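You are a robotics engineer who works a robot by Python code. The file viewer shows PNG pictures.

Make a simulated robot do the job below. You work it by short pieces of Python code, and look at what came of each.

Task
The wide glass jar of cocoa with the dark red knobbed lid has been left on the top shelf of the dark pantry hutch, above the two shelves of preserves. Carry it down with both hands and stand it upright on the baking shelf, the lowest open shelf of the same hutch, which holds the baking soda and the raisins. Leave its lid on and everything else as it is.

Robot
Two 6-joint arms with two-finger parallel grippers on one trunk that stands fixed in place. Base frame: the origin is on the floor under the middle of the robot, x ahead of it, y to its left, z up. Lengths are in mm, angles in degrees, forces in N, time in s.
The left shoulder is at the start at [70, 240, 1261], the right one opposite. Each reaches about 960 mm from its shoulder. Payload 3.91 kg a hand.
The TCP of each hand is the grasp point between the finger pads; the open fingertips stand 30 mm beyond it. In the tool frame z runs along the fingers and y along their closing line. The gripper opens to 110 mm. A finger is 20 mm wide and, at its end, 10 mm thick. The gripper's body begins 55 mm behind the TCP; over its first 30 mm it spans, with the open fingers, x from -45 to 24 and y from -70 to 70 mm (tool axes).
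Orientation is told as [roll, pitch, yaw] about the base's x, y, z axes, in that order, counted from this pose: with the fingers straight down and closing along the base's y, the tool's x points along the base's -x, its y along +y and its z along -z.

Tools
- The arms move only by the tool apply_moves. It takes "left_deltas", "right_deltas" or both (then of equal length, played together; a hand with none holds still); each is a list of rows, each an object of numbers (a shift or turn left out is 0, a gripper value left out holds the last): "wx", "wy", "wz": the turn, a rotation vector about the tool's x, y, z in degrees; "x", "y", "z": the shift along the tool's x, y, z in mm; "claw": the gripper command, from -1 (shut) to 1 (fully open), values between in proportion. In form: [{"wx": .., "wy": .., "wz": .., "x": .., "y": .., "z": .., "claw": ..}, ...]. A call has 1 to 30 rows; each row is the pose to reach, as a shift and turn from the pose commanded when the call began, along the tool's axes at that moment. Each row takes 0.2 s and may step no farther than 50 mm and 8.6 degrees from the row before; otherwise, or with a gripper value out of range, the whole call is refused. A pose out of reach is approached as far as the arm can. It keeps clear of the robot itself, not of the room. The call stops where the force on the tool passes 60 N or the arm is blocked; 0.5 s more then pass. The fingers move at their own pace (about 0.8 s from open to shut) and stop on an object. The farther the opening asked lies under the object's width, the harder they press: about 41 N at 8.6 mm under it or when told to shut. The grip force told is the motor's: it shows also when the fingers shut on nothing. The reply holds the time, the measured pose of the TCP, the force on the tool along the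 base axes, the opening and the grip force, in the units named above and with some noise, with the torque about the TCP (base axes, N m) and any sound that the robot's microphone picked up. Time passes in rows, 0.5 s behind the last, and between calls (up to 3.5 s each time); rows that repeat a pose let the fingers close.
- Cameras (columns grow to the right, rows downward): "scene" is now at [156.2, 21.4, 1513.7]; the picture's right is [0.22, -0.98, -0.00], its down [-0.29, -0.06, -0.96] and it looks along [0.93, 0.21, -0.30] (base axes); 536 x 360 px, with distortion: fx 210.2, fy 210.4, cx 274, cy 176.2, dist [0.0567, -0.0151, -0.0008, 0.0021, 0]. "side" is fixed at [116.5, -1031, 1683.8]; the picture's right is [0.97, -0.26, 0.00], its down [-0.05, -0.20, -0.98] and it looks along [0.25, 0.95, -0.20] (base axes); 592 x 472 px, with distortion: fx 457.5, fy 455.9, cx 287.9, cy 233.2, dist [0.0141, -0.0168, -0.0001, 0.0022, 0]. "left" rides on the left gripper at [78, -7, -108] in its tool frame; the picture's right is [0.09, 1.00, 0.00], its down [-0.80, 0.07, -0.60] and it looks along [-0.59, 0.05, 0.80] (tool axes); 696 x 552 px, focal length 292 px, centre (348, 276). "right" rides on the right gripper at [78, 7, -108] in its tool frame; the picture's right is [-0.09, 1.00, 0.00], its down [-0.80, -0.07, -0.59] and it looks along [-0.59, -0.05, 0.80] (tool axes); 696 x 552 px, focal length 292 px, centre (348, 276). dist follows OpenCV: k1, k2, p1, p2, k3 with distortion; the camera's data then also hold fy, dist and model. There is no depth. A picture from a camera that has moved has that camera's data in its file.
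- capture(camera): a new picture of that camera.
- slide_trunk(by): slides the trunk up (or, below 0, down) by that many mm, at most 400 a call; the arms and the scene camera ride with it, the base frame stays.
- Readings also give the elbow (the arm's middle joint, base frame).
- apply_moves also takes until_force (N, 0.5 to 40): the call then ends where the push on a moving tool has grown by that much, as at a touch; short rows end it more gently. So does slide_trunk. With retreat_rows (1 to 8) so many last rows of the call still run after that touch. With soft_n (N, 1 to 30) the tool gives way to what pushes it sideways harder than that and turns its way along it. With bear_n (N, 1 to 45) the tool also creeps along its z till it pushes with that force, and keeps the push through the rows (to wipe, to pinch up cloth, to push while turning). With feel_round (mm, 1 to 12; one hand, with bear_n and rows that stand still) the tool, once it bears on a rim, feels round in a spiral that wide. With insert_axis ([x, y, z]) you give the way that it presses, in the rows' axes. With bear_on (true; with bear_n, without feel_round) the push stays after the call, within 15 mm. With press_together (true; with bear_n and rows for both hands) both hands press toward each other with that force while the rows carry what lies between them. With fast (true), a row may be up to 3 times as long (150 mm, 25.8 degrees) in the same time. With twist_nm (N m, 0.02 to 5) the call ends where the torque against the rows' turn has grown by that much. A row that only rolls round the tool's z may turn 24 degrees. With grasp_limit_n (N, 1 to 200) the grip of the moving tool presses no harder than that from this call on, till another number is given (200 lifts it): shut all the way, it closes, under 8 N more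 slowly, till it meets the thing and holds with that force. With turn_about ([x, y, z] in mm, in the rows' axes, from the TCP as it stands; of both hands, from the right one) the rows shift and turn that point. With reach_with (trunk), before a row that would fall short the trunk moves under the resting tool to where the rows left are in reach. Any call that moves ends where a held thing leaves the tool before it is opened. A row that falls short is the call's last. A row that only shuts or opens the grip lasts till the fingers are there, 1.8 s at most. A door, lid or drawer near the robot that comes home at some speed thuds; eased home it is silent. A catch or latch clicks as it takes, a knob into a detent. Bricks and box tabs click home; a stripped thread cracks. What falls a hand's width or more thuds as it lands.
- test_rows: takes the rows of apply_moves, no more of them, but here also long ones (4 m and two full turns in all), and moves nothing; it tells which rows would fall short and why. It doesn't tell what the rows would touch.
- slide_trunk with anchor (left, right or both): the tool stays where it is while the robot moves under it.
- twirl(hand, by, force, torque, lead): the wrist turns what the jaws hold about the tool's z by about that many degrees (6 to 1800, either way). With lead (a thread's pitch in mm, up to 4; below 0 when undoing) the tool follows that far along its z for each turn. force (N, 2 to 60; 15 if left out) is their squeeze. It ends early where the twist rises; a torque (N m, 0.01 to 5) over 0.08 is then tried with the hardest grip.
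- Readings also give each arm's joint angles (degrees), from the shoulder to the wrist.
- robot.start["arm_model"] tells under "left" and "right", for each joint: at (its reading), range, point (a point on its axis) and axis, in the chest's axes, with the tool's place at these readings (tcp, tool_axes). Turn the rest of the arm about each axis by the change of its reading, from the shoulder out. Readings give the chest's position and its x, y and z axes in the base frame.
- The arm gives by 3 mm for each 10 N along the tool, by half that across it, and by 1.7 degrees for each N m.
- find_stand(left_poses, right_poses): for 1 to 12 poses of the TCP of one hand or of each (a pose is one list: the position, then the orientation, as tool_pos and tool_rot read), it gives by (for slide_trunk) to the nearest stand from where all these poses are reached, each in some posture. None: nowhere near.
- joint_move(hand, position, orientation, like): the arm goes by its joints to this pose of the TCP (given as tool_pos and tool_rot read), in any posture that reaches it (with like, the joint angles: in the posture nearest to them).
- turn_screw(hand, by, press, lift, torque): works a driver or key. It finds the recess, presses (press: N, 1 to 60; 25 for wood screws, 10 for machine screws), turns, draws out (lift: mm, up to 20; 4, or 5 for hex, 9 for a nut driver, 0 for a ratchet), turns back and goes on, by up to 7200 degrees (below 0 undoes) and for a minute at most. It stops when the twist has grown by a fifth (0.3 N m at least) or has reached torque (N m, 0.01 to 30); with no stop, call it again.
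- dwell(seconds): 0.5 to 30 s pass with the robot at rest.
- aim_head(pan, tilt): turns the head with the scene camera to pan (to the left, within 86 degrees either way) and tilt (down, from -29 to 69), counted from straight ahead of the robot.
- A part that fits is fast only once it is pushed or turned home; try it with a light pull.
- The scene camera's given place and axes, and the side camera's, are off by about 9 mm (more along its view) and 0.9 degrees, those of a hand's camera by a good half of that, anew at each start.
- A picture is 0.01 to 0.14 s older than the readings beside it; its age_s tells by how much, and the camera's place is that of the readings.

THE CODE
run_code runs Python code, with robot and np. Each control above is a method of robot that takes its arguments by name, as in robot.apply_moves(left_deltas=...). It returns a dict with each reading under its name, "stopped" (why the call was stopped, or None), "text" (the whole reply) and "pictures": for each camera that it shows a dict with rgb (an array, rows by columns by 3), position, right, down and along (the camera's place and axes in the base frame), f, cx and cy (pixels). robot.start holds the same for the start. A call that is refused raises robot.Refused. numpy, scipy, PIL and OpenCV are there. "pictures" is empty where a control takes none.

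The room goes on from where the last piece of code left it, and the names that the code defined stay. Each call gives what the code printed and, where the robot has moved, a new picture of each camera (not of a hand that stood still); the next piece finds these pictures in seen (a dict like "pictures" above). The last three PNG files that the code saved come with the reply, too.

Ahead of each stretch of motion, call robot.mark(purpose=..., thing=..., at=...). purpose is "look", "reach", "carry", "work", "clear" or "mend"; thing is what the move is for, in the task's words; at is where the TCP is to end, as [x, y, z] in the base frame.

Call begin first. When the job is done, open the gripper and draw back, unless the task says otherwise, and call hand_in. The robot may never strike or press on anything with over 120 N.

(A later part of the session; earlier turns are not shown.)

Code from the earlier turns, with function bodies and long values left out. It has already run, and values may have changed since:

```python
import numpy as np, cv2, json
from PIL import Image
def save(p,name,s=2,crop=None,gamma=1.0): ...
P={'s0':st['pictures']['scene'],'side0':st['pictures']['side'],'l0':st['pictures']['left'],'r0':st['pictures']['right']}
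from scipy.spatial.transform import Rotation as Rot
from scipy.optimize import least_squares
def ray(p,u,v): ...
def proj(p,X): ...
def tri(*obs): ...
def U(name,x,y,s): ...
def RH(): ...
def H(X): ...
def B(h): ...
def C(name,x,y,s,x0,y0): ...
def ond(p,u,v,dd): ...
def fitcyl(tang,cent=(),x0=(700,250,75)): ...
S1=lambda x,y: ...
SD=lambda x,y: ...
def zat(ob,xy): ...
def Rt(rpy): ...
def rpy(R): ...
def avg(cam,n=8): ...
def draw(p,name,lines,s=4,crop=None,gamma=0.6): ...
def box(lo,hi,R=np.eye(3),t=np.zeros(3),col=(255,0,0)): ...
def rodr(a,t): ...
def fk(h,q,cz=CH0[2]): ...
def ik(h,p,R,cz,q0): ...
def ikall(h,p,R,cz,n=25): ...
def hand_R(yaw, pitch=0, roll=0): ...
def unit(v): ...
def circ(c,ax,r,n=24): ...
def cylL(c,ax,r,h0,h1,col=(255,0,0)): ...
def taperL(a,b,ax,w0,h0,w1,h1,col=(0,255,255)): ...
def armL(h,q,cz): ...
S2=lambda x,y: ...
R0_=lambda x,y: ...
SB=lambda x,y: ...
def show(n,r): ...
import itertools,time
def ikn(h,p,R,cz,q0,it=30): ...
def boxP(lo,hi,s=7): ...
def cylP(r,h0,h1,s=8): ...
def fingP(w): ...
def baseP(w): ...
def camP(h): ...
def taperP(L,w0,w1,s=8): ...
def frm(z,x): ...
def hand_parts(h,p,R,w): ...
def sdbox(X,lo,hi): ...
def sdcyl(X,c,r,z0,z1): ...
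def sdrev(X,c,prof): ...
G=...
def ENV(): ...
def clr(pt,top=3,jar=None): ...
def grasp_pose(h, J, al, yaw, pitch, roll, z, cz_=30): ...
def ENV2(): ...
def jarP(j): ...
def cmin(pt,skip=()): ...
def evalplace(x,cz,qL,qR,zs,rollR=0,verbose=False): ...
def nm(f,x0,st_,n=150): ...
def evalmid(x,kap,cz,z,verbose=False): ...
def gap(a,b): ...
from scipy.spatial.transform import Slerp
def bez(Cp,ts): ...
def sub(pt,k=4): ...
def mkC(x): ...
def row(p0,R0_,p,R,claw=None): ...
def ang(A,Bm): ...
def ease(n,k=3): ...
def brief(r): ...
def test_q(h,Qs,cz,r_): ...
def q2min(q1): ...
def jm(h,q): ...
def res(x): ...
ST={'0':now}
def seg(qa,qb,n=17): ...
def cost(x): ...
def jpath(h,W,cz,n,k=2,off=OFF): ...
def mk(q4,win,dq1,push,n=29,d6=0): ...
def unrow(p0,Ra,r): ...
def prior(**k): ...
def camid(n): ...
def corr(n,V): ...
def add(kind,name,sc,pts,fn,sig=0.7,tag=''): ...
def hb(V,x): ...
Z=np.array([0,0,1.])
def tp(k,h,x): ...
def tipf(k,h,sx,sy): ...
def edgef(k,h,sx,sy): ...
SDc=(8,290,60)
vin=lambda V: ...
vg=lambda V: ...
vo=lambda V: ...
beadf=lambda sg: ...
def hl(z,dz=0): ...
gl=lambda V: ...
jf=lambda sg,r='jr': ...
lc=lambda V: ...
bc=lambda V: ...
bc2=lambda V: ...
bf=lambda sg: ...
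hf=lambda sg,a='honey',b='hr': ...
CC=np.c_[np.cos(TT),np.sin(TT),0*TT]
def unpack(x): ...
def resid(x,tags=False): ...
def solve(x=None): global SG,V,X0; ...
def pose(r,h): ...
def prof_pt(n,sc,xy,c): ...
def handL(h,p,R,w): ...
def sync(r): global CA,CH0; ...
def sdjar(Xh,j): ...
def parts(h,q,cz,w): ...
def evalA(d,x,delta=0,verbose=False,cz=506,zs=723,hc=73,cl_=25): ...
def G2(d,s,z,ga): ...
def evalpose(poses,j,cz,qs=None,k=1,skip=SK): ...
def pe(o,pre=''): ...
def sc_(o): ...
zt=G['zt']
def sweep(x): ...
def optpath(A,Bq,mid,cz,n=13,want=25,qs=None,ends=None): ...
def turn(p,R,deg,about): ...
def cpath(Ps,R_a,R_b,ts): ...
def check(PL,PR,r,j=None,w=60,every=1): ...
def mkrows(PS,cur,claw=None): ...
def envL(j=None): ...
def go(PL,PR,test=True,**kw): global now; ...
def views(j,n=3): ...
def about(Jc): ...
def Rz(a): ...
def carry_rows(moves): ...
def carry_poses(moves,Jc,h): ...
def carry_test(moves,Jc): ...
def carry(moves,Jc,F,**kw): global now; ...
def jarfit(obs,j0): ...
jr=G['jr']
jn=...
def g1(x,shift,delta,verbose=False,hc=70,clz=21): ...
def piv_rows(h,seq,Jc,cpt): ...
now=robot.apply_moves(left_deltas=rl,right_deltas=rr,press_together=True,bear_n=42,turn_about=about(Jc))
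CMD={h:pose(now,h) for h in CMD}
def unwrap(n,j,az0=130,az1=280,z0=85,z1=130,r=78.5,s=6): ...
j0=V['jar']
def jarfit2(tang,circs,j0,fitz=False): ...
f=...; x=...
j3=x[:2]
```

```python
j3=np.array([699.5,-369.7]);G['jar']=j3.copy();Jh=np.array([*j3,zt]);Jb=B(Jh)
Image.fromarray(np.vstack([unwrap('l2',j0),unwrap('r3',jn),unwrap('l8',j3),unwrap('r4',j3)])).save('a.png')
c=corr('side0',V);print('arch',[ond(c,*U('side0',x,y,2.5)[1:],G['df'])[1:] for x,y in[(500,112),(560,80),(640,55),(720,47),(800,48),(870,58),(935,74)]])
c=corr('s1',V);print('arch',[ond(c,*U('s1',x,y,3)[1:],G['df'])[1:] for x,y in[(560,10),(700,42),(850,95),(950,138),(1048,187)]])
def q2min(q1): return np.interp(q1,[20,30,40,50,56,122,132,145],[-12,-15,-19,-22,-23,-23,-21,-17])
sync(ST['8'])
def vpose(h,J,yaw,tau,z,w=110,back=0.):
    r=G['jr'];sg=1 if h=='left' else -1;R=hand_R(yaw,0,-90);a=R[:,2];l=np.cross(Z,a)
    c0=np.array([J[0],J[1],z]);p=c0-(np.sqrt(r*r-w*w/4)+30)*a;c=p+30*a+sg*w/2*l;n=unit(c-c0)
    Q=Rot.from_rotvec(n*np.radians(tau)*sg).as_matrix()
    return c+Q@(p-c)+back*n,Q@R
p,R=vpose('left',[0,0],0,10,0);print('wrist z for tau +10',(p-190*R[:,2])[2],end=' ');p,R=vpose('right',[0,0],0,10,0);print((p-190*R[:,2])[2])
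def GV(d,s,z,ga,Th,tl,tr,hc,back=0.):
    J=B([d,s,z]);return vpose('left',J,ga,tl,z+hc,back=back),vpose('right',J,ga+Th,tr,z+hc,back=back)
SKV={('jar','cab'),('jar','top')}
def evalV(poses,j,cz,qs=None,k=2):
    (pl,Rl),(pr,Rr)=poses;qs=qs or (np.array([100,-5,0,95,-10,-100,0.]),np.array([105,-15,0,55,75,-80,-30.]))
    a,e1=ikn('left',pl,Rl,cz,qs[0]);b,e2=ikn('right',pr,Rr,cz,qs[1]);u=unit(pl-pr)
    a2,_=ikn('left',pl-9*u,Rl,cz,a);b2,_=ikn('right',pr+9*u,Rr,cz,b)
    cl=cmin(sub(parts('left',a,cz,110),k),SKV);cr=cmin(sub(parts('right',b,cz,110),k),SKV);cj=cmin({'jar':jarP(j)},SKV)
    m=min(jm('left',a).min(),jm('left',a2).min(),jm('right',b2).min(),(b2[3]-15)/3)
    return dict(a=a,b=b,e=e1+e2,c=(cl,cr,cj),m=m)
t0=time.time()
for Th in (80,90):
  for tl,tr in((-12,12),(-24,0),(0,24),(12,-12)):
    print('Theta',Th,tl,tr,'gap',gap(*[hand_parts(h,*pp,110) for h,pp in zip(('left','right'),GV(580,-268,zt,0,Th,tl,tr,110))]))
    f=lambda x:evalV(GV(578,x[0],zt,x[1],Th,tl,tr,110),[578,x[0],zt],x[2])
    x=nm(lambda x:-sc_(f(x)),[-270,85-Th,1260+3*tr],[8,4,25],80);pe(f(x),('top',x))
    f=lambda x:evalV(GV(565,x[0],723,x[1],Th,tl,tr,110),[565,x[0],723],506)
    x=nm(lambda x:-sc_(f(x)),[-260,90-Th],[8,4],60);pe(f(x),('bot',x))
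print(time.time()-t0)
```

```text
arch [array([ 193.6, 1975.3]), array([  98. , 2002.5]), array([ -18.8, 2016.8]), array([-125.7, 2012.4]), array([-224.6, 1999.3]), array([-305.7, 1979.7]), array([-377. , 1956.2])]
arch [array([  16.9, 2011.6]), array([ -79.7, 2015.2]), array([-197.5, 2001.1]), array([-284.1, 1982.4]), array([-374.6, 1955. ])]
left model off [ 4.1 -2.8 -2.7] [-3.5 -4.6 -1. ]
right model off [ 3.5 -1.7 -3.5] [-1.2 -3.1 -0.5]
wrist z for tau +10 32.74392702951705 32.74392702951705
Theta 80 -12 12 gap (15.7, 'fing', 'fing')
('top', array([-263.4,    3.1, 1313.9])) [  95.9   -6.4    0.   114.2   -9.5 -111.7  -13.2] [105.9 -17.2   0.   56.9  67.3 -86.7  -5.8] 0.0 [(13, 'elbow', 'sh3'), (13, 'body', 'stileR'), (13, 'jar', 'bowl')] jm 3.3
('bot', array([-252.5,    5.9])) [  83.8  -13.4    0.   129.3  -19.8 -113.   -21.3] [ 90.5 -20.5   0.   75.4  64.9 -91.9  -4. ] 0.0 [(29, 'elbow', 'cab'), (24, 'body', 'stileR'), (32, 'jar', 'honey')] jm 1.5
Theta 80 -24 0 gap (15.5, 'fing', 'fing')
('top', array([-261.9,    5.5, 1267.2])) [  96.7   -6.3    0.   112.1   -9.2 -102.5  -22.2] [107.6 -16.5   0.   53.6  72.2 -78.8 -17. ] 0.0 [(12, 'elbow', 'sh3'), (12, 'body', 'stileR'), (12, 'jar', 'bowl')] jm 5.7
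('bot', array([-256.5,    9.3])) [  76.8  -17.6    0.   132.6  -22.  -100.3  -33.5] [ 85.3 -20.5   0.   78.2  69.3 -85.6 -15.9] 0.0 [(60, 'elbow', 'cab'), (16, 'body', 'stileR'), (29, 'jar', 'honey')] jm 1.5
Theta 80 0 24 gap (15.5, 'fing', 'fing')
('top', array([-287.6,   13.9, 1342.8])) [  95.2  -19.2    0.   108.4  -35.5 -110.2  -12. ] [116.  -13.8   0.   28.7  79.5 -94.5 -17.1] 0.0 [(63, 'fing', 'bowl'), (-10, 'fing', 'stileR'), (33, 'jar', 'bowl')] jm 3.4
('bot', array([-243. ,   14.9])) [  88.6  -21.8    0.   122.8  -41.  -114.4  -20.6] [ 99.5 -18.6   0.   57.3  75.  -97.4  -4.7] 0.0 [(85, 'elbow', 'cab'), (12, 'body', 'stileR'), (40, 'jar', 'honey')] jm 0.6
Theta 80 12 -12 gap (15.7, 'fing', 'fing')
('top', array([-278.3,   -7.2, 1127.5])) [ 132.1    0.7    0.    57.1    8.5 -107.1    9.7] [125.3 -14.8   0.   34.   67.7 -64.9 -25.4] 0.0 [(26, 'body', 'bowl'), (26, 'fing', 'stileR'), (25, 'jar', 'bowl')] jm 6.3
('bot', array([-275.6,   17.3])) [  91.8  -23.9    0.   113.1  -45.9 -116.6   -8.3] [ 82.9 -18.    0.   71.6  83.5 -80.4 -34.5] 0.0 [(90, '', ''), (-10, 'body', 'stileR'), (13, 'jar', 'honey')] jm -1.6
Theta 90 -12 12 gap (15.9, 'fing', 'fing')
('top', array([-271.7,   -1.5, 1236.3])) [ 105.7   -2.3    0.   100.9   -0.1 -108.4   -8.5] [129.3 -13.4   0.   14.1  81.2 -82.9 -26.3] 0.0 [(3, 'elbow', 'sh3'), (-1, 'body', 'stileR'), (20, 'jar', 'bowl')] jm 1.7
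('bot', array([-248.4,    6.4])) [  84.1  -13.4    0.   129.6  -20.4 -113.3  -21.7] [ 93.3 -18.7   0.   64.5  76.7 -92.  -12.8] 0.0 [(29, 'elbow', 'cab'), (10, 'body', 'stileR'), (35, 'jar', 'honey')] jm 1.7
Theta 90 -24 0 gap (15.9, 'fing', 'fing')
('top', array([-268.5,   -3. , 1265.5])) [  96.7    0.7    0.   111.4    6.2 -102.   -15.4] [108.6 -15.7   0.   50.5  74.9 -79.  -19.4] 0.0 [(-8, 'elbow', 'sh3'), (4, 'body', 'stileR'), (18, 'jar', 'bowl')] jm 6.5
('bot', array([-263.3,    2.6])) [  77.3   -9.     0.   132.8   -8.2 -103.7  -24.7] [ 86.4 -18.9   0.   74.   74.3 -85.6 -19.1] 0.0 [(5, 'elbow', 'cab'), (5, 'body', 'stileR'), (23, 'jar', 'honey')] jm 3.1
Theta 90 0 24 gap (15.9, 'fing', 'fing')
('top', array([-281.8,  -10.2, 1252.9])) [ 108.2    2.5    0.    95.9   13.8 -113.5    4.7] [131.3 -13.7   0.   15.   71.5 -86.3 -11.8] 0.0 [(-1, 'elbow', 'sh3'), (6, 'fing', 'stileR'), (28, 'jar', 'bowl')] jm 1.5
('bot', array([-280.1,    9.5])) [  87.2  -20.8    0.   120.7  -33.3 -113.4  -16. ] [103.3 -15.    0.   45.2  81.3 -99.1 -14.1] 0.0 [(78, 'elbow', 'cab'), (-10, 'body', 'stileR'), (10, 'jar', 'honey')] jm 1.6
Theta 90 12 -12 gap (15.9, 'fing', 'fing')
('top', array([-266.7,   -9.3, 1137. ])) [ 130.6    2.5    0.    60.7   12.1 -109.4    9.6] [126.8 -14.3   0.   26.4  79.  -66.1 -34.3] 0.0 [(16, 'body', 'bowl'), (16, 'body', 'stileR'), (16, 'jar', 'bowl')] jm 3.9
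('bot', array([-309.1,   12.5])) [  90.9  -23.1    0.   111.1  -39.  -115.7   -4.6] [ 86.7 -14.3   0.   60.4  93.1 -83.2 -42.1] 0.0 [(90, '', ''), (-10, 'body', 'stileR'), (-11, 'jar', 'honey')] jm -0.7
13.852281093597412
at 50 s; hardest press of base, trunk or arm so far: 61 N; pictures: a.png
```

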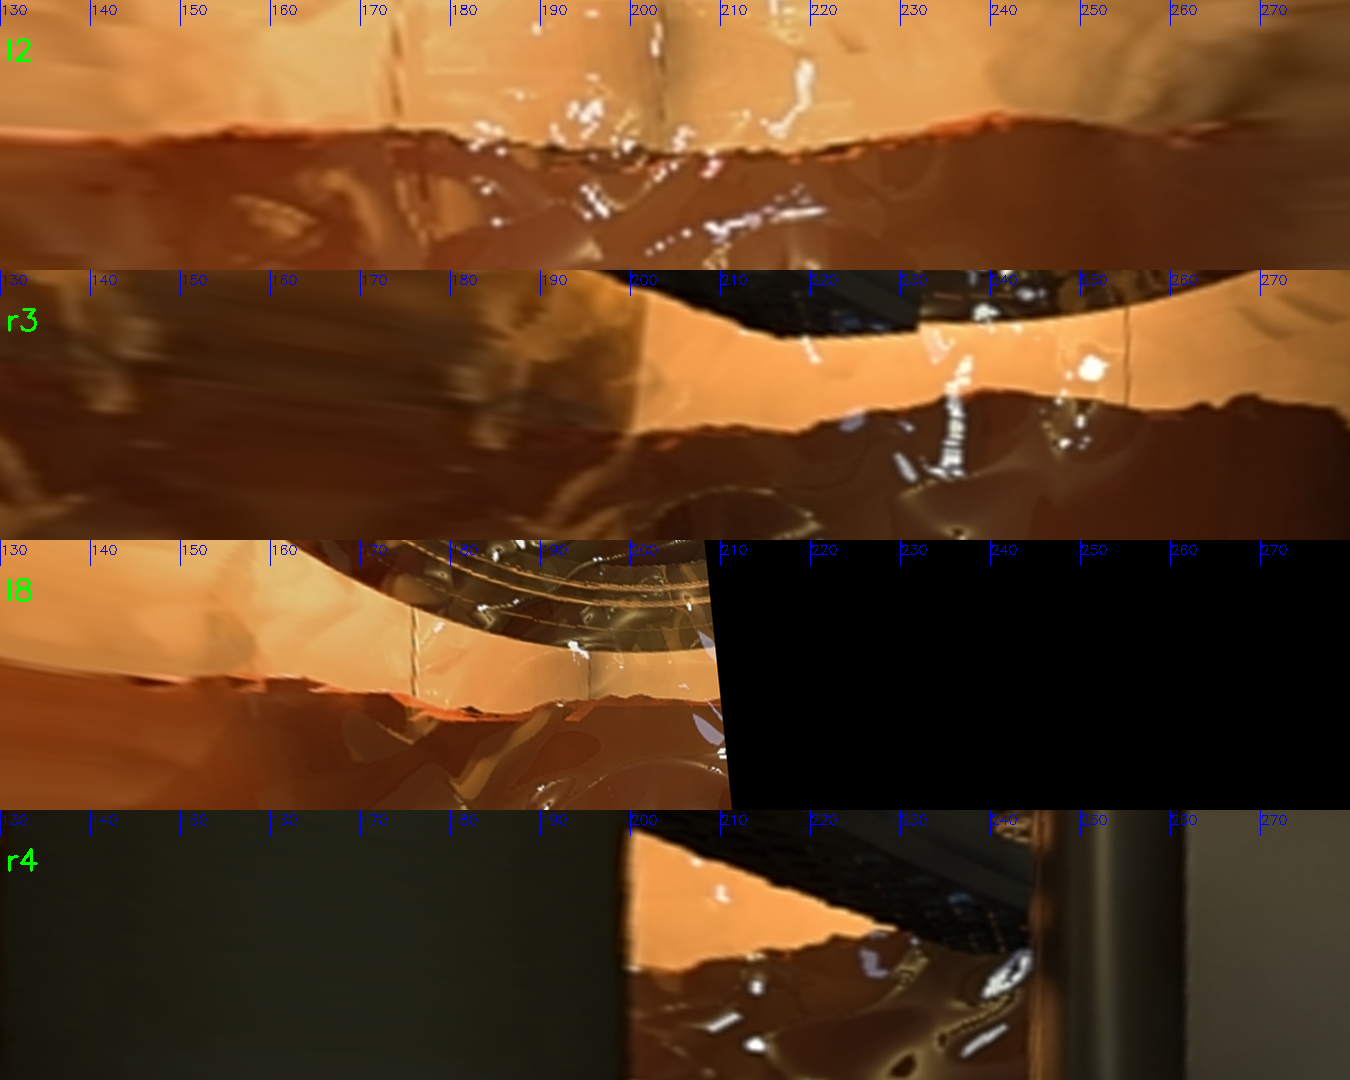

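```python
def ENV3():
    e=ENV2()
    def arch(X):
        za=2012-60*((X[:,1]+63)/312)**2
        q=np.c_[np.maximum(G['df']-X[:,0],X[:,0]-G['ds']),(za-X[:,2])*0.93];return np.linalg.norm(np.maximum(q,0),axis=1)+np.minimum(q.max(1),0)
    e['arch']=arch;e['corner']=lambda X:sdbox(X,[G['df'],-420,1905],[G['ds'],-380,2100]);return e
E=ENV3()
for Th,d in ((84,578),(84,572)):
 for tl,tr in((-14,10),(-20,4)):
  for cz in (1190,1215,1240,1280,1320):
    f=lambda x:evalV(GV(d,x[0],zt,x[1],Th,tl,tr,105),[d,x[0],zt],cz)
    x=nm(lambda x:-sc_(f(x)),[-266,83-Th],[6,3],45);pe(f(x),(Th,d,tl,tr,cz,x))
def kpose(j,yaw,pitch=-10,back=0.,dz=0.):
    R=hand_R(yaw,pitch,-90);return B([j[0],j[1],1837+dz])-20*R[:,2]-back*hand_R(yaw)[:,2],R
for cz in (1300,1320):
 for yaw in (5,10):
  for j in (j3,(640,-318),(578,-266)):
    p,R=kpose(j,yaw);q,e=ikn('left',p,R,cz,[120,-5,0,40,-10,-80,0]);print(cz,yaw,j,q,round(e,1),clr(parts('left',q,cz,75),5,[*j,zt]))
c=corr('side1',V);Jo=B([*j0,0])
print('knob outline',[prof_pt('side0',SDc,xy,j0) for xy in [(648,205),(742,205),(695,186),(655,218),(668,222),(725,222),(660,229),(560,240),(485,257)]])
save(P['side1'],'a.png',20,(345,76,392,108),0.8)
```

```text
(84, 578, -14, 10, 1190, array([-294.8,   -6.1])) [ 109.3   -1.1    0.    92.5    6.  -102.2   -8. ] [132.5 -12.5   0.   15.3  72.9 -77.8 -20.8] 0.0 [(1, 'elbow', 'sh3'), (2, 'fing', 'stileR'), (39, 'jar', 'bowl')] jm 1.6
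(84, 578, -14, 10, 1215, array([-264.9,    1.2])) [ 107.2   -3.4    0.    99.4   -3.8 -107.1  -11.3] [126.8 -14.    0.   22.9  77.3 -80.7 -20.7] 0.0 [(9, 'elbow', 'sh3'), (9, 'body', 'stileR'), (15, 'jar', 'bowl')] jm 3.7
(84, 578, -14, 10, 1240, array([-258.2,    2.8])) [ 104.2   -4.2    0.   104.3   -6.4 -109.   -12.6] [119.9 -15.    0.   34.1  76.1 -82.5 -16.6] 0.0 [(9, 'elbow', 'sh3'), (9, 'body', 'stileR'), (9, 'jar', 'bowl')] jm 6.0
(84, 578, -14, 10, 1280, array([-257.5,    3.3])) [  99.1   -5.1    0.   111.    -8.  -110.5  -13.8] [111.1 -16.2   0.   47.1  73.5 -84.5 -12.4] 0.0 [(9, 'elbow', 'sh3'), (9, 'body', 'stileR'), (9, 'jar', 'bowl')] jm 4.5
(84, 578, -14, 10, 1320, array([-266.3,    1.8])) [  93.4   -5.5    0.   116.7   -6.9 -110.5  -13.8] [103.6 -17.    0.   57.8  70.  -86.2  -9.3] 0.0 [(7, 'elbow', 'sh3'), (7, 'body', 'stileR'), (16, 'jar', 'bowl')] jm 4.5
(84, 578, -20, 4, 1190, array([-258.7,    2.9])) [ 108.    -3.2    0.    98.3   -4.4 -102.9  -16.2] [130.6 -14.    0.   15.3  82.2 -77.  -29.7] 0.0 [(10, 'elbow', 'sh3'), (10, 'body', 'stileR'), (10, 'jar', 'bowl')] jm 1.8
(84, 578, -20, 4, 1215, array([-257.5,    3.7])) [ 104.8   -4.     0.   102.9   -6.1 -104.2  -17.1] [121.6 -14.7   0.   30.8  79.2 -78.8 -23.1] 0.0 [(9, 'elbow', 'sh3'), (9, 'body', 'stileR'), (9, 'jar', 'bowl')] jm 6.1
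(84, 578, -20, 4, 1240, array([-266.1,    2.7])) [ 101.2   -4.5    0.   106.6   -5.6 -104.4  -17. ] [115.2 -14.9   0.   41.2  76.  -80.  -18.9] 0.0 [(7, 'elbow', 'sh3'), (7, 'body', 'stileR'), (16, 'jar', 'bowl')] jm 7.3
(84, 578, -20, 4, 1280, array([-266.4,    2.9])) [  96.    -5.3    0.   113.1   -6.6 -105.5  -17.9] [107.3 -16.1   0.   52.4  73.4 -81.7 -15.7] 0.0 [(6, 'elbow', 'sh3'), (6, 'body', 'stileR'), (16, 'jar', 'bowl')] jm 6.2
(84, 578, -20, 4, 1320, array([-266.2,    2.8])) [  90.6   -5.8    0.   119.1   -6.9 -106.2  -18.7] [100.4 -17.4   0.   61.4  70.8 -83.3 -13.6] 0.0 [(7, 'elbow', 'sh3'), (7, 'body', 'stileR'), (16, 'jar', 'bowl')] jm 4.8
(84, 572, -14, 10, 1190, array([-283.4,   -3.5])) [ 109.9   -2.3    0.    93.8    2.1 -104.2   -8.9] [132.9 -12.6   0.   14.6  75.4 -78.8 -21.9] 0.0 [(8, 'elbow', 'sh3'), (11, 'fing', 'stileR'), (33, 'jar', 'bowl')] jm 1.5
(84, 572, -14, 10, 1215, array([-259.7,    2. ])) [ 107.6   -4.2    0.   100.1   -5.5 -108.2  -11.9] [125.8 -14.1   0.   25.4  77.6 -81.5 -19.4] 0.0 [(14, 'elbow', 'sh3'), (14, 'body', 'stileR'), (14, 'jar', 'bowl')] jm 4.5
(84, 572, -14, 10, 1240, array([-258.8,    2.6])) [ 104.4   -4.8    0.   104.6   -6.9 -109.5  -12.7] [118.9 -14.8   0.   36.6  75.7 -83.1 -15.1] 0.0 [(13, 'elbow', 'sh3'), (13, 'body', 'stileR'), (14, 'jar', 'bowl')] jm 5.5
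(84, 572, -14, 10, 1280, array([-258.,    3.])) [  99.3   -5.8    0.   111.4   -8.4 -111.   -14. ] [110.5 -16.    0.   49.1  73.2 -85.  -11.1] 0.0 [(13, 'elbow', 'sh3'), (13, 'body', 'stileR'), (13, 'jar', 'bowl')] jm 4.0
(84, 572, -14, 10, 1320, array([-257.9,    3. ])) [  94.1   -6.6    0.   117.7   -9.3 -112.   -15.1] [103.3 -17.3   0.   58.8  70.8 -86.7  -8.8] 0.0 [(13, 'elbow', 'sh3'), (13, 'body', 'stileR'), (13, 'jar', 'bowl')] jm 3.0
(84, 572, -20, 4, 1190, array([-259.5,    2.8])) [ 108.2   -4.     0.    98.6   -5.1 -103.4  -16.3] [128.3 -13.7   0.   20.5  81.  -77.8 -26.7] 0.0 [(14, 'elbow', 'sh3'), (14, 'body', 'stileR'), (14, 'jar', 'bowl')] jm 3.1
(84, 572, -20, 4, 1215, array([-258.1,    3.5])) [ 105.    -4.7    0.   103.2   -6.6 -104.8  -17.2] [120.6 -14.5   0.   33.6  78.6 -79.3 -21.4] 0.0 [(13, 'elbow', 'sh3'), (13, 'body', 'stileR'), (13, 'jar', 'bowl')] jm 7.0
(84, 572, -20, 4, 1240, array([-257.4,    4. ])) [ 101.8   -5.3    0.   107.5   -7.7 -105.9  -18. ] [114.8 -15.2   0.   42.4  76.8 -80.5 -18.3] 0.0 [(12, 'elbow', 'sh3'), (12, 'body', 'stileR'), (12, 'jar', 'bowl')] jm 7.1
(84, 572, -20, 4, 1280, array([-260.9,    3.6])) [  96.5   -6.1    0.   113.8   -8.1 -106.7  -18.7] [107.  -16.2   0.   53.7  73.8 -82.2 -14.8] 0.0 [(11, 'elbow', 'sh3'), (11, 'body', 'stileR'), (15, 'jar', 'bowl')] jm 6.0
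(84, 572, -20, 4, 1320, array([-257.3,    3.9])) [  91.3   -6.8    0.   120.2   -9.1 -107.8  -19.9] [100.1 -17.7   0.   62.4  71.5 -83.8 -13.1] 0.0 [(13, 'elbow', 'sh3'), (12, 'body', 'stileR'), (12, 'jar', 'bowl')] jm 4.4
1300 5 [ 699.5 -369.7] [123.8  -2.1   0.   36.   -6.6 -79.9   3.4] 0.0 [(5.1, 'fing', 'JAR'), (9.7, 'body', 'JAR'), (15.3, 'fore', 'top'), (44.8, 'body', 'bowl'), (49.5, 'fing', 'wallR')]
1300 5 (640, -318) [119.3  -2.9   0.   56.4  -7.3 -95.8   1.9] 0.0 [(5.1, 'fing', 'JAR'), (9.7, 'body', 'JAR'), (25.3, 'fore', 'top'), (36.3, 'body', 'bowl'), (49.9, 'fing', 'bowl')]
1300 5 (578, -266) [ 119.    -4.1    0.    69.5   -8.6 -108.6    0.6] 0.0 [(5.1, 'fing', 'JAR'), (9.7, 'body', 'JAR'), (44.4, 'body', 'bowl'), (44.9, 'fore', 'top'), (45.0, 'fing', 'bowl')]
1300 10 [ 699.5 -369.7] [124.2  -3.5   0.   34.6 -12.6 -79.6   6.4] 0.0 [(5.1, 'fing', 'JAR'), (9.7, 'body', 'JAR'), (24.9, 'fore', 'top'), (41.9, 'body', 'corner'), (47.8, 'fing', 'wallR')]
1300 10 (640, -318) [119.4  -4.5   0.   55.6 -13.4 -95.5   3.3] 0.0 [(5.1, 'fing', 'JAR'), (9.7, 'body', 'JAR'), (35.3, 'fore', 'top'), (42.8, 'body', 'bowl'), (52.3, 'cam', 'JAR')]
1300 10 (578, -266) [ 119.1   -5.9    0.    68.9  -15.2 -108.2    0.6] 0.0 [(5.1, 'fing', 'JAR'), (9.7, 'body', 'JAR'), (47.1, 'fing', 'bowl'), (48.9, 'fore', 'JAR'), (52.3, 'body', 'bowl')]
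1320 5 [ 699.5 -369.7] [119.1  -2.2   0.   43.8  -6.7 -83.1   2.9] 0.0 [(5.1, 'fing', 'JAR'), (6.2, 'fore', 'top'), (9.7, 'body', 'JAR'), (44.8, 'body', 'bowl'), (48.7, 'elbow', 'top')]
1320 5 (640, -318) [115.8  -3.1   0.   61.9  -7.5 -97.8   1.5] 0.0 [(5.1, 'fing', 'JAR'), (9.7, 'body', 'JAR'), (19.9, 'fore', 'top'), (36.3, 'body', 'bowl'), (49.9, 'fing', 'bowl')]
1320 5 (578, -266) [ 116.    -4.3    0.    74.3   -9.  -110.3    0.1] 0.0 [(5.1, 'fing', 'JAR'), (9.7, 'body', 'JAR'), (39.5, 'fore', 'top'), (42.5, 'fore', 'JAR'), (44.4, 'body', 'bowl')]
1320 10 [ 699.5 -369.7] [119.5  -3.7   0.   42.7 -12.8 -82.9   5.6] 0.0 [(5.1, 'fing', 'JAR'), (9.7, 'body', 'JAR'), (15.2, 'fore', 'top'), (41.9, 'body', 'corner'), (47.8, 'fing', 'wallR')]
1320 10 (640, -318) [115.9  -4.8   0.   61.1 -13.8 -97.5   2.7] 0.0 [(5.1, 'fing', 'JAR'), (9.7, 'body', 'JAR'), (30.1, 'fore', 'top'), (42.8, 'body', 'bowl'), (52.3, 'cam', 'JAR')]
1320 10 (578, -266) [ 116.    -6.2    0.    73.7  -15.8 -109.8   -0.1] 0.0 [(5.1, 'fing', 'JAR'), (9.7, 'body', 'JAR'), (40.7, 'fore', 'JAR'), (47.1, 'fing', 'bowl'), (50.6, 'fore', 'top')]
knob outline [(16, 1836), (17, 1835), (0, 1842), (13, 1831), (9, 1830), (11, 1829), (12, 1827), (47, 1824), (73, 1819)]
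at 50 s; hardest press of base, trunk or arm so far: 61 N; pictures: a.png
```

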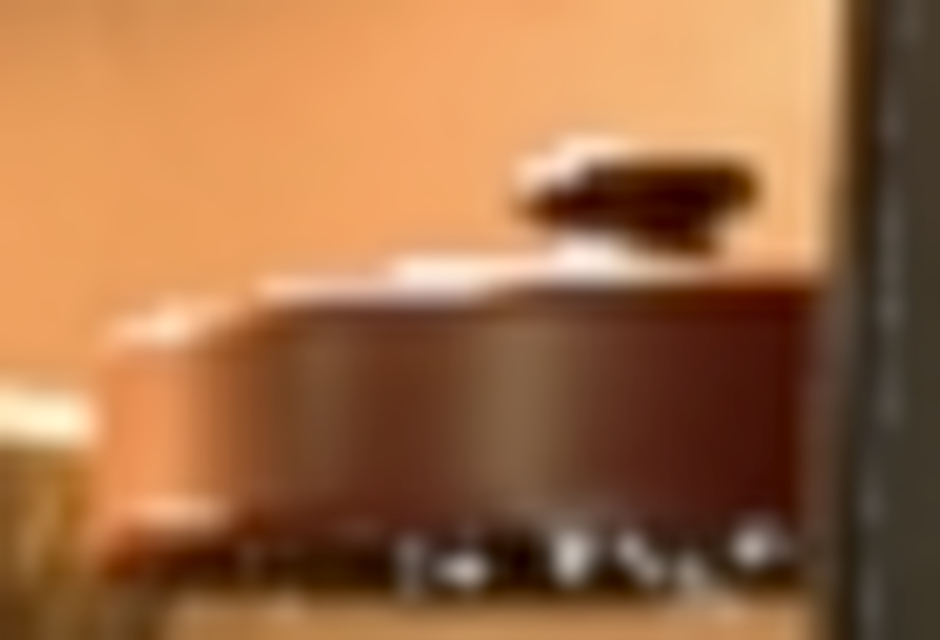

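```python
CZK=1287.;dzT=CZK-now['chest position'][2]
J2=np.array([576.,-262.]);THV=82.;TL,TR=-15.,10.;HCV=105.;GAV=3.5
(pLV,RLV),(pRV,RRV)=GV(*J2,zt,GAV,THV,TL,TR,HCV)
pK,RK=kpose(j3,10)
pLs,_=kpose(j3,10,back=165,dz=6);pLs=pLs-[0,0,dzT]
pRs_=pRV-110*hand_R(GAV+THV)[:,2]-[0,0,dzT]
def cpath2(Ps,R_a,R_b,ts,t0_,t1_=1.):
    sl=Slerp([0,1],Rot.from_matrix([R_a,R_b]));return [(p,sl(np.clip((t-t0_)/(t1_-t0_),0,1)).as_matrix()) for p,t in zip(bez(np.array(Ps),ts),ts)]
ts=ease(22,2);pl,Rl=CMD['left'];pr,Rr=CMD['right']
PL=cpath2([pl,pl-95*Rl[:,2],pLs+[-10,25,8],pLs],Rl,RK,ts,0.2)
PR=cpath2([pr,pr-110*Rr[:,2],pRs_+[5,30,70],pRs_],Rr,RRV,ts,0.2)
wl=np.interp(ts,[.5,1],[60,76]);wr=np.interp(ts,[.45,1],[60,110])
check(PL,PR,now,Jh,every=2);print();check(PL[9:],PR[9:],now,Jh,w=110,every=3)
def rowsw(PS,cur,ws): return [row(*cur,p,R,w/55-1) for (p,R),w in zip(PS,ws)]
A=dict(left_deltas=rowsw(PL,CMD['left'],wl),right_deltas=rowsw(PR,CMD['right'],wr));print(robot.test_rows(**A)['text'])
```

```text
0 L [(1.7, 'fing', 'JAR'), (13.4, 'body', 'top')] R [(4.8, 'fing', 'JAR'), (17.4, 'body', 'top')] (8.6, 'cam', 'motor') jm 20.6 -1.4 q4 24 0.0
2 L [(13.7, 'body', 'top'), (15.4, 'fing', 'JAR')] R [(22.9, 'fing', 'stileR'), (27.6, 'fing', 'JAR')] (11.4, 'cam', 'motor') jm 19.7 -0.6 q4 37 0.0
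4 L [(14.9, 'body', 'top'), (30.3, 'elbow', 'sh3')] R [(21.6, 'fing', 'stileR'), (29.3, 'fing', 'top')] (13.7, 'cam', 'motor') jm 18.7 -0.2 q4 46 0.0
6 L [(13.9, 'body', 'top'), (32.2, 'fing', 'top')] R [(17.4, 'fing', 'stileR'), (26.0, 'fing', 'top')] (24.1, 'cam', 'motor') jm 18.4 2.2 q4 47 0.0
8 L [(16.7, 'body', 'top'), (34.8, 'fing', 'top')] R [(15.1, 'fing', 'stileR'), (37.4, 'fing', 'top')] (36.1, 'cam', 'motor') jm 16.7 4.7 q4 47 0.0
10 L [(23.0, 'body', 'top'), (39.0, 'fing', 'top')] R [(19.8, 'fing', 'stileR'), (53.9, 'fing', 'top')] (56.3, 'cam', 'body') jm 14.7 7.2 q4 47 0.0
12 L [(30.4, 'body', 'top'), (44.6, 'elbow', 'sh3')] R [(28.0, 'fing', 'stileR'), (67.7, 'fing', 'top')] (74.3, 'cam', 'body') jm 13.0 9.7 q4 48 0.0
14 L [(39.1, 'body', 'top'), (49.4, 'elbow', 'sh3')] R [(36.1, 'fing', 'stileR'), (64.1, 'fing', 'top')] (86.8, 'cam', 'fing') jm 11.5 11.8 q4 50 0.0
16 L [(49.0, 'body', 'top'), (54.6, 'elbow', 'sh3')] R [(43.8, 'fing', 'stileR'), (64.5, 'fing', 'top')] (94.9, 'cam', 'fing') jm 10.2 13.6 q4 52 0.0
18 L [(59.8, 'body', 'top'), (60.2, 'elbow', 'sh3')] R [(49.7, 'fing', 'stileR'), (69.0, 'fing', 'top')] (109.2, 'body', 'fing') jm 9.2 15.0 q4 56 0.0
20 L [(65.1, 'elbow', 'sh3'), (67.6, 'body', 'bowl')] R [(54.6, 'fing', 'stileR'), (74.3, 'fing', 'top')] (111.4, 'body', 'fing') jm 8.4 15.9 q4 60 0.0
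21 L [(66.1, 'elbow', 'sh3'), (68.6, 'fing', 'top')] R [(55.6, 'fing', 'stileR'), (75.4, 'fing', 'top')] (112.2, 'body', 'fing') jm 8.2 16.1 q4 61 0.0

0 L [(11.2, 'body', 'top'), (14.6, 'fing', 'top')] R [(5.6, 'fing', 'stileR'), (44.5, 'fing', 'top')] (48.9, 'cam', 'motor') jm 15.7 6.0 q4 47 0.0
3 L [(24.7, 'body', 'top'), (27.0, 'fing', 'top')] R [(17.2, 'fing', 'stileR'), (57.4, 'fing', 'wallR')] (62.3, 'cam', 'fing') jm 13.0 9.7 q4 48 0.0
6 L [(42.9, 'body', 'top'), (43.3, 'fing', 'top')] R [(26.2, 'fing', 'stileR'), (57.1, 'fing', 'top')] (69.6, 'cam', 'fing') jm 10.9 12.7 q4 51 0.0
9 L [(58.8, 'fing', 'top'), (59.8, 'body', 'top')] R [(33.9, 'fing', 'stileR'), (55.0, 'fing', 'top')] (90.4, 'cam', 'fing') jm 9.2 15.0 q4 56 0.0
12 L [(58.3, 'body', 'bowl'), (58.9, 'fing', 'bowl')] R [(38.7, 'fing', 'stileR'), (59.5, 'fing', 'top')] (106.6, 'body', 'fing') jm 8.2 16.1 q4 61 0.0
every row is in reach
at 50 s; hardest press of base, trunk or arm so far: 61 N; pictures: scene, side
```

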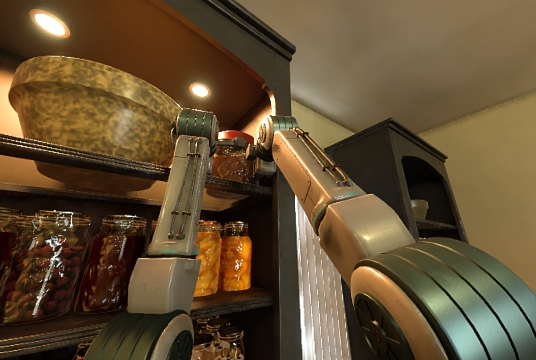

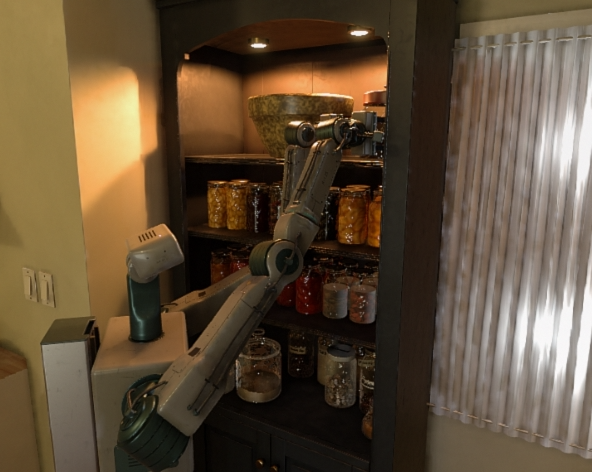

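```python
PR=cpath2([pr,pr-125*Rr[:,2],pRs_+[-8,25,70],pRs_],Rr,RRV,ts,0.18)
PR=[(p+np.array([0,-4.,0])*max(0,1-t/0.35),R) for (p,R),t in zip(PR,ts)]
wr=np.interp(ts,[.55,1],[60,110])
check(PL[:13],PR[:13],now,Jh,every=2)
A=dict(left_deltas=rowsw(PL,CMD['left'],wl),right_deltas=rowsw(PR,CMD['right'],wr));t=robot.test_rows(**A)['text'];print(t)
if 'every row' in t:
    robot.mark(purpose="mend",thing="wide glass jar of cocoa",at=pK.tolist())
    now=robot.apply_moves(**A);brief(now)
    if not now['stopped']:
        now=robot.slide_trunk(by=float(dzT));brief(now);sync(now);ST['10']=now
        CMD={h:pose(now,h) for h in CMD}
        print(pose(now,'left')[0]-PL[-1][0]-[0,0,dzT],pose(now,'right')[0]-PR[-1][0]-[0,0,dzT],ang(CMD['left'][1],RK),ang(CMD['right'][1],RRV))
        views(Jh,6);P['sidex']=avg('side');draw(corr('sidex',V),'c.png',envL(Jh),7,(240,60,410,190),0.7)
```

```text
0 L [(1.7, 'fing', 'JAR'), (13.4, 'body', 'top')] R [(8.7, 'fing', 'JAR'), (19.6, 'body', 'top')] (11.4, 'cam', 'motor') jm 20.6 -1.0 q4 26 0.0
2 L [(13.7, 'body', 'top'), (15.4, 'fing', 'JAR')] R [(21.5, 'fing', 'stileR'), (29.2, 'fing', 'top')] (12.6, 'cam', 'motor') jm 19.7 -0.3 q4 39 0.0
4 L [(14.9, 'body', 'top'), (30.3, 'elbow', 'sh3')] R [(19.7, 'fing', 'stileR'), (29.8, 'fing', 'top')] (16.8, 'cam', 'motor') jm 18.7 0.4 q4 47 0.0
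6 L [(13.9, 'body', 'top'), (32.2, 'fing', 'top')] R [(19.4, 'fing', 'stileR'), (31.5, 'fing', 'top')] (25.8, 'cam', 'motor') jm 18.4 2.7 q4 48 0.0
8 L [(16.7, 'body', 'top'), (34.8, 'fing', 'top')] R [(22.0, 'fing', 'stileR'), (46.8, 'fing', 'top')] (39.4, 'cam', 'motor') jm 16.7 5.1 q4 49 0.0
10 L [(23.0, 'body', 'top'), (39.0, 'fing', 'top')] R [(30.0, 'fing', 'stileR'), (64.0, 'fing', 'top')] (58.2, 'cam', 'body') jm 14.7 7.7 q4 49 0.0
12 L [(30.4, 'body', 'top'), (44.6, 'elbow', 'sh3')] R [(38.1, 'fing', 'stileR'), (74.5, 'fing', 'top')] (70.7, 'cam', 'fing') jm 13.0 10.0 q4 50 0.0
every row is in reach
stopped: None t 56.1 chest [4.0, 0.6, 1148.7]
left [573.7, 202.6, 1708.7] [0.6, -79.9, 9.0] F [-1.1, 0.4, -0.9] M [0.01, 0.01, -0.01] w 75.0 q [122.2, -6.8, 0.0, 64.0, -15.2, -106.7, 1.9]
right [578.7, 24.3, 1602.3] [47.2, -80.1, 38.3] F [-0.3, 0.0, 0.2] M [-0.01, 0.0, 0.02] w 108.5 q [106.0, -7.2, 0.0, 60.4, 78.1, -92.0, -6.0]
left joints allow a turn about the tool's z of : [170.0, -170.0]
right joints allow a turn about the tool's z of : [170.0, -160.0]
the right upper arm leant on something, up to 16 N : 
hardest press of base, trunk or arm so far : 61 N
stops so far : 1
stopped: None t 58.4 chest [3.8, 0.6, 1286.9]
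left [574.9, 202.4, 1846.0] [0.7, -79.9, 8.9] F [0.7, 0.5, 0.8] M [-0.02, 0.01, 0.01] w 75.0 q [122.3, -6.8, 0.0, 63.9, -15.2, -106.7, 1.8]
right [578.3, 24.2, 1738.7] [47.1, -80.0, 38.3] F [0.7, 0.2, -0.2] M [-0.01, -0.03, 0.03] w 108.5 q [105.9, -7.2, 0.0, 60.5, 78.1, -92.1, -5.9]
hardest press of base, trunk or arm so far : 61 N
stops so far : 1
left model off [ 5.  -2.6 -1.4] [ 0.4 -1.3  1.2]
right model off [ 4.2 -2.5 -0.9] [ 2.6 -0.4  2.2]
[ 1.6 -1.5 -0.5] [ 1.6 -0.6 -2.1] 0.44003286454932344 0.14838614440808995
at 58 s; hardest press of base, trunk or arm so far: 61 N; pictures: scene, right, left, side, a.png, b.png, c.png
```

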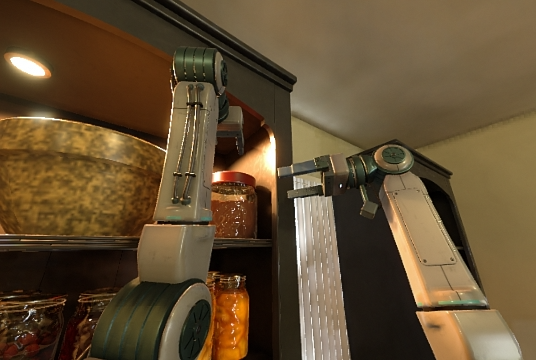

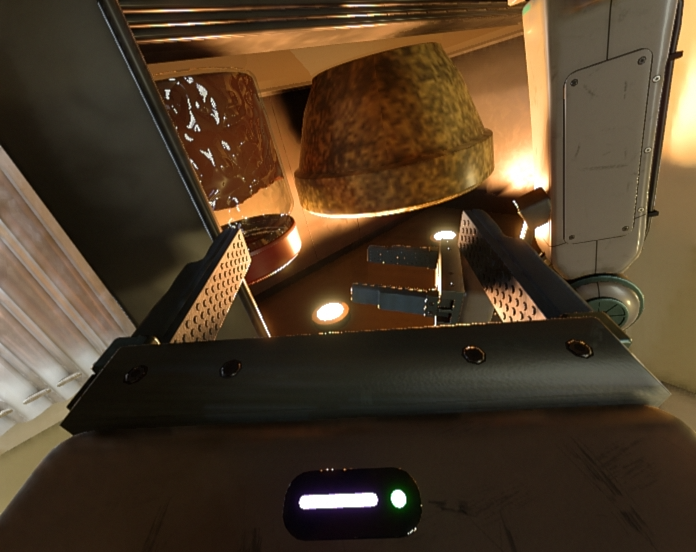

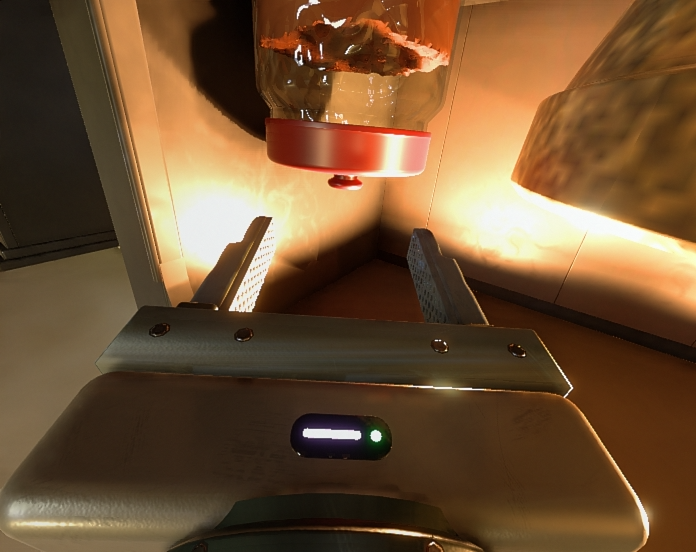

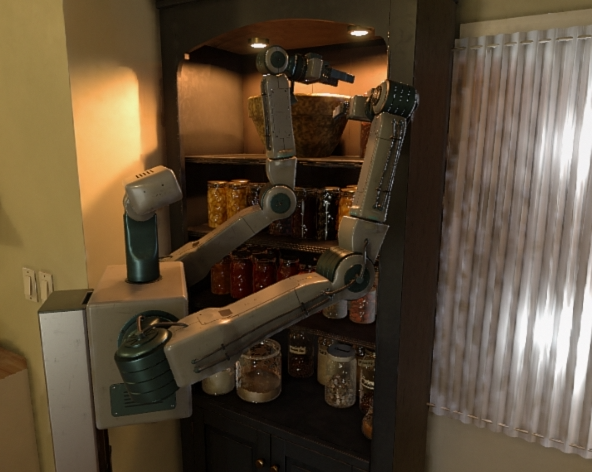

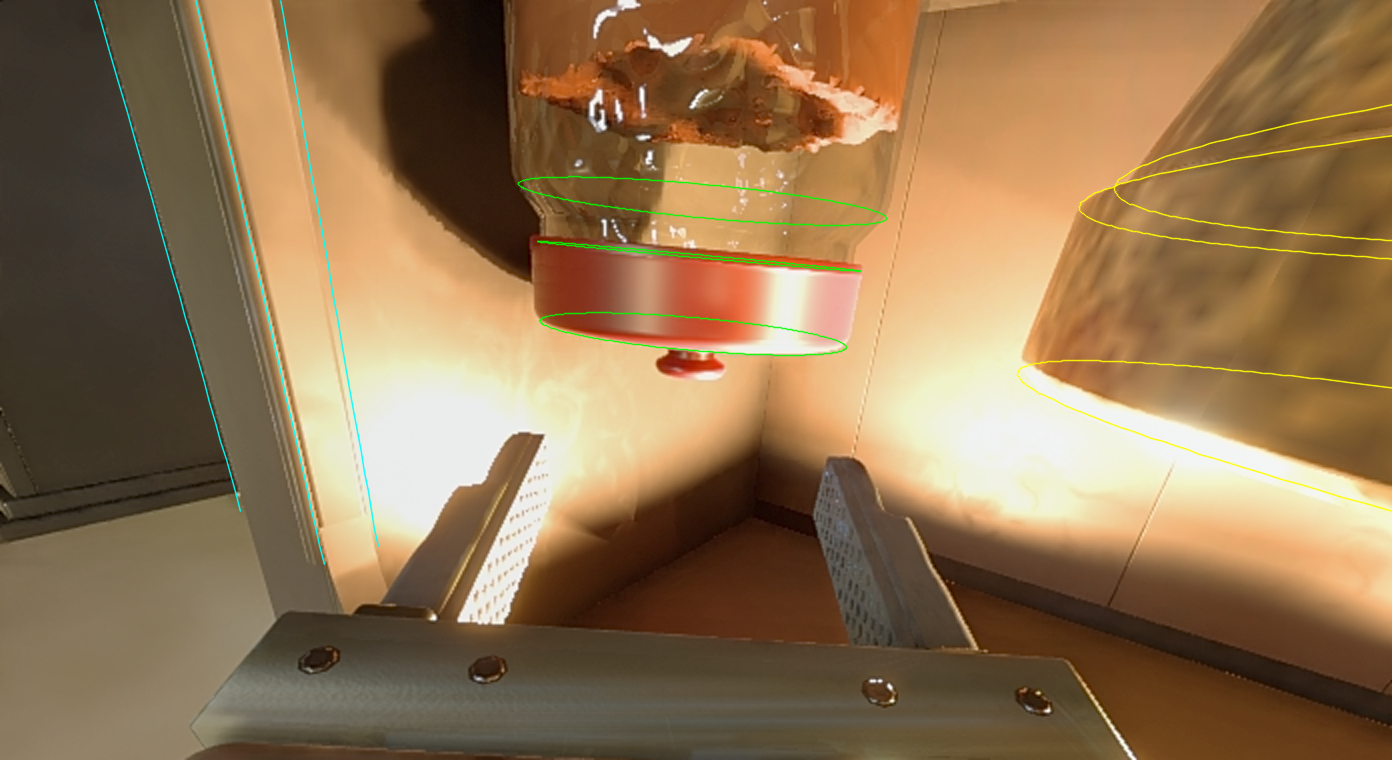

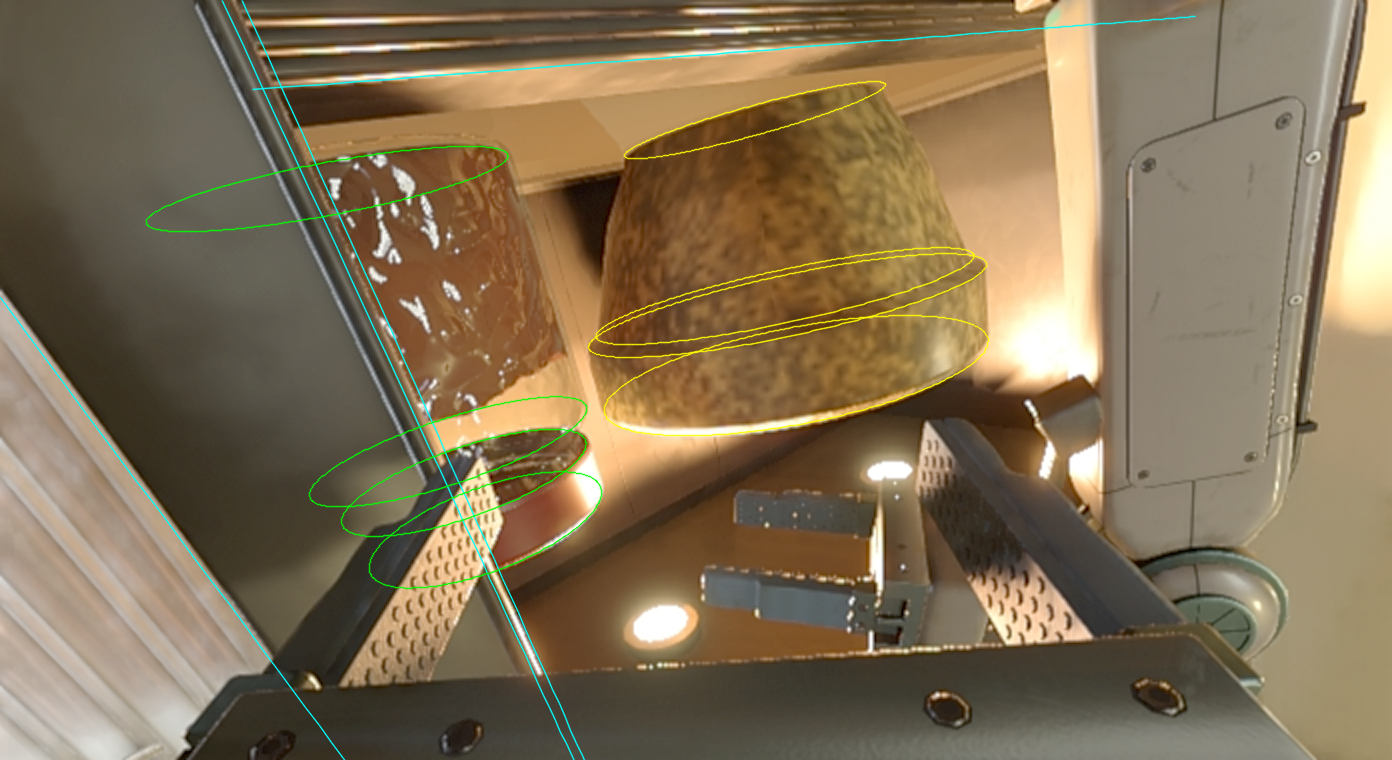

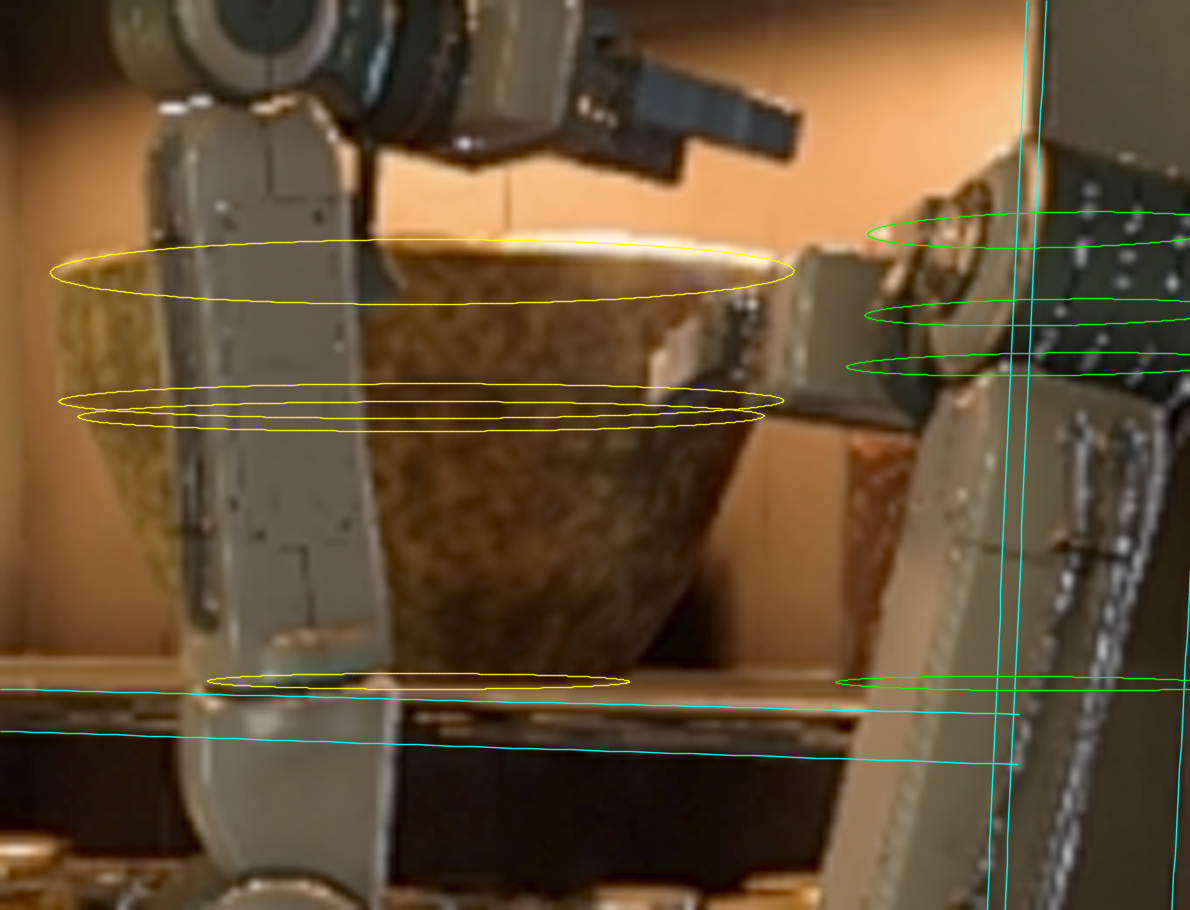

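```python
o,d=ray(corr('lx',V),*U('lx',690.5,366,2)[1:]);t_=(Jb[:2]-o[:2])@d[:2]/(d[:2]@d[:2]);Kn=o+t_*d;print('knob',Kn,H(Kn),[prof_pt('lx',2,xy,j3) for xy in [(656,363),(725,369),(690,380)]])
P['l9']=P['lx'];P['r5']=P['rx']
RK=hand_R(10,-10,-90);pK=Kn+[0,0,0.5]-19*RK[:,2]
pl,Rl=CMD['left'];ts=ease(12,3)
PL=cpath([pl,pK+[-50,-9,7],pK],Rl,RK,ts)
check(PL,[CMD['right']]*12,now,Jh,w=75,every=3)
robot.mark(purpose="mend",thing="wide glass jar of cocoa",at=pK.tolist())
if go(PL[:7],None) and go(PL[7:],None,until_force=6):
    views(Jh)
```

```text
knob [ 755.3  235.2 1834.5] [ 699.  -370.4 1834.5] [(19, 1834), (17, 1834), (1, 1842)]
0 L [(64.1, 'fing', 'bowl'), (67.4, 'body', 'bowl')] R [(49.3, 'fing', 'stileR'), (87.5, 'fing', 'wallR')] (111.0, 'body', 'fing') jm 9.3 16.0 q4 61 0.0
3 L [(31.2, 'fing', 'JAR'), (53.9, 'fore', 'top')] R [(49.3, 'fing', 'stileR'), (87.5, 'fing', 'wallR')] (112.9, 'cam', 'fing') jm 17.3 16.0 q4 61 0.0
6 L [(8.7, 'fing', 'JAR'), (38.3, 'fore', 'top')] R [(49.3, 'fing', 'stileR'), (87.5, 'fing', 'wallR')] (116.7, 'cam', 'fing') jm 18.3 16.0 q4 61 0.0
9 L [(3.9, 'fing', 'JAR'), (13.6, 'body', 'JAR')] R [(49.3, 'fing', 'stileR'), (87.5, 'fing', 'wallR')] (120.2, 'fore', 'fing') jm 18.5 16.0 q4 61 0.0
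11 L [(2.9, 'fing', 'JAR'), (7.3, 'body', 'JAR')] R [(49.3, 'fing', 'stileR'), (87.5, 'fing', 'wallR')] (121.1, 'fore', 'fing') jm 18.5 16.0 q4 61 0.0
stopped: None t 60.5 chest [3.7, 0.8, 1286.9]
left [687.3, 224.1, 1843.5] [0.5, -79.9, 9.1] F [-0.4, 0.1, -0.1] M [0.0, 0.01, 0.04] w 75.0 q [124.0, -4.0, 0.0, 43.1, -12.4, -87.8, 4.9]
right [576.7, 24.5, 1739.5] [47.2, -80.2, 38.1] F [0.3, 0.0, -0.3] M [0.02, 0.02, 0.03] w 108.5 q [106.0, -7.2, 0.0, 60.6, 78.1, -92.0, -5.8]
left joints allow a turn about the tool's z of : [170.0, -160.0]
hardest press of base, trunk or arm so far : 61 N
stops so far : 1
left measured - planned [-1.3  0.9  0.7] 0.3
right measured - planned [-1.6  0.3  0.8] 0.2
stopped: None t 63.1 chest [3.6, 0.7, 1286.9]
left [736.8, 233.0, 1838.5] [0.6, -79.9, 9.7] F [0.2, -0.5, 0.8] M [0.01, -0.03, 0.01] w 75.0 q [128.0, -3.2, 0.0, 27.8, -12.5, -76.7, 7.0]
right [576.6, 24.4, 1739.7] [47.2, -80.2, 38.1] F [0.1, 0.4, -0.7] M [0.0, 0.02, -0.02] w 108.5 q [106.0, -7.2, 0.0, 60.6, 78.1, -92.0, -5.8]
left joints allow a turn about the tool's z of : [180.0, -160.0]
hardest press of base, trunk or arm so far : 61 N
stops so far : 1
left measured - planned [-0.1  1.1  0.2] 0.3
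right measured - planned [-1.7  0.2  1. ] 0.2
at 63 s; hardest press of base, trunk or arm so far: 61 N; pictures: scene, left, side, a.png, b.png
```

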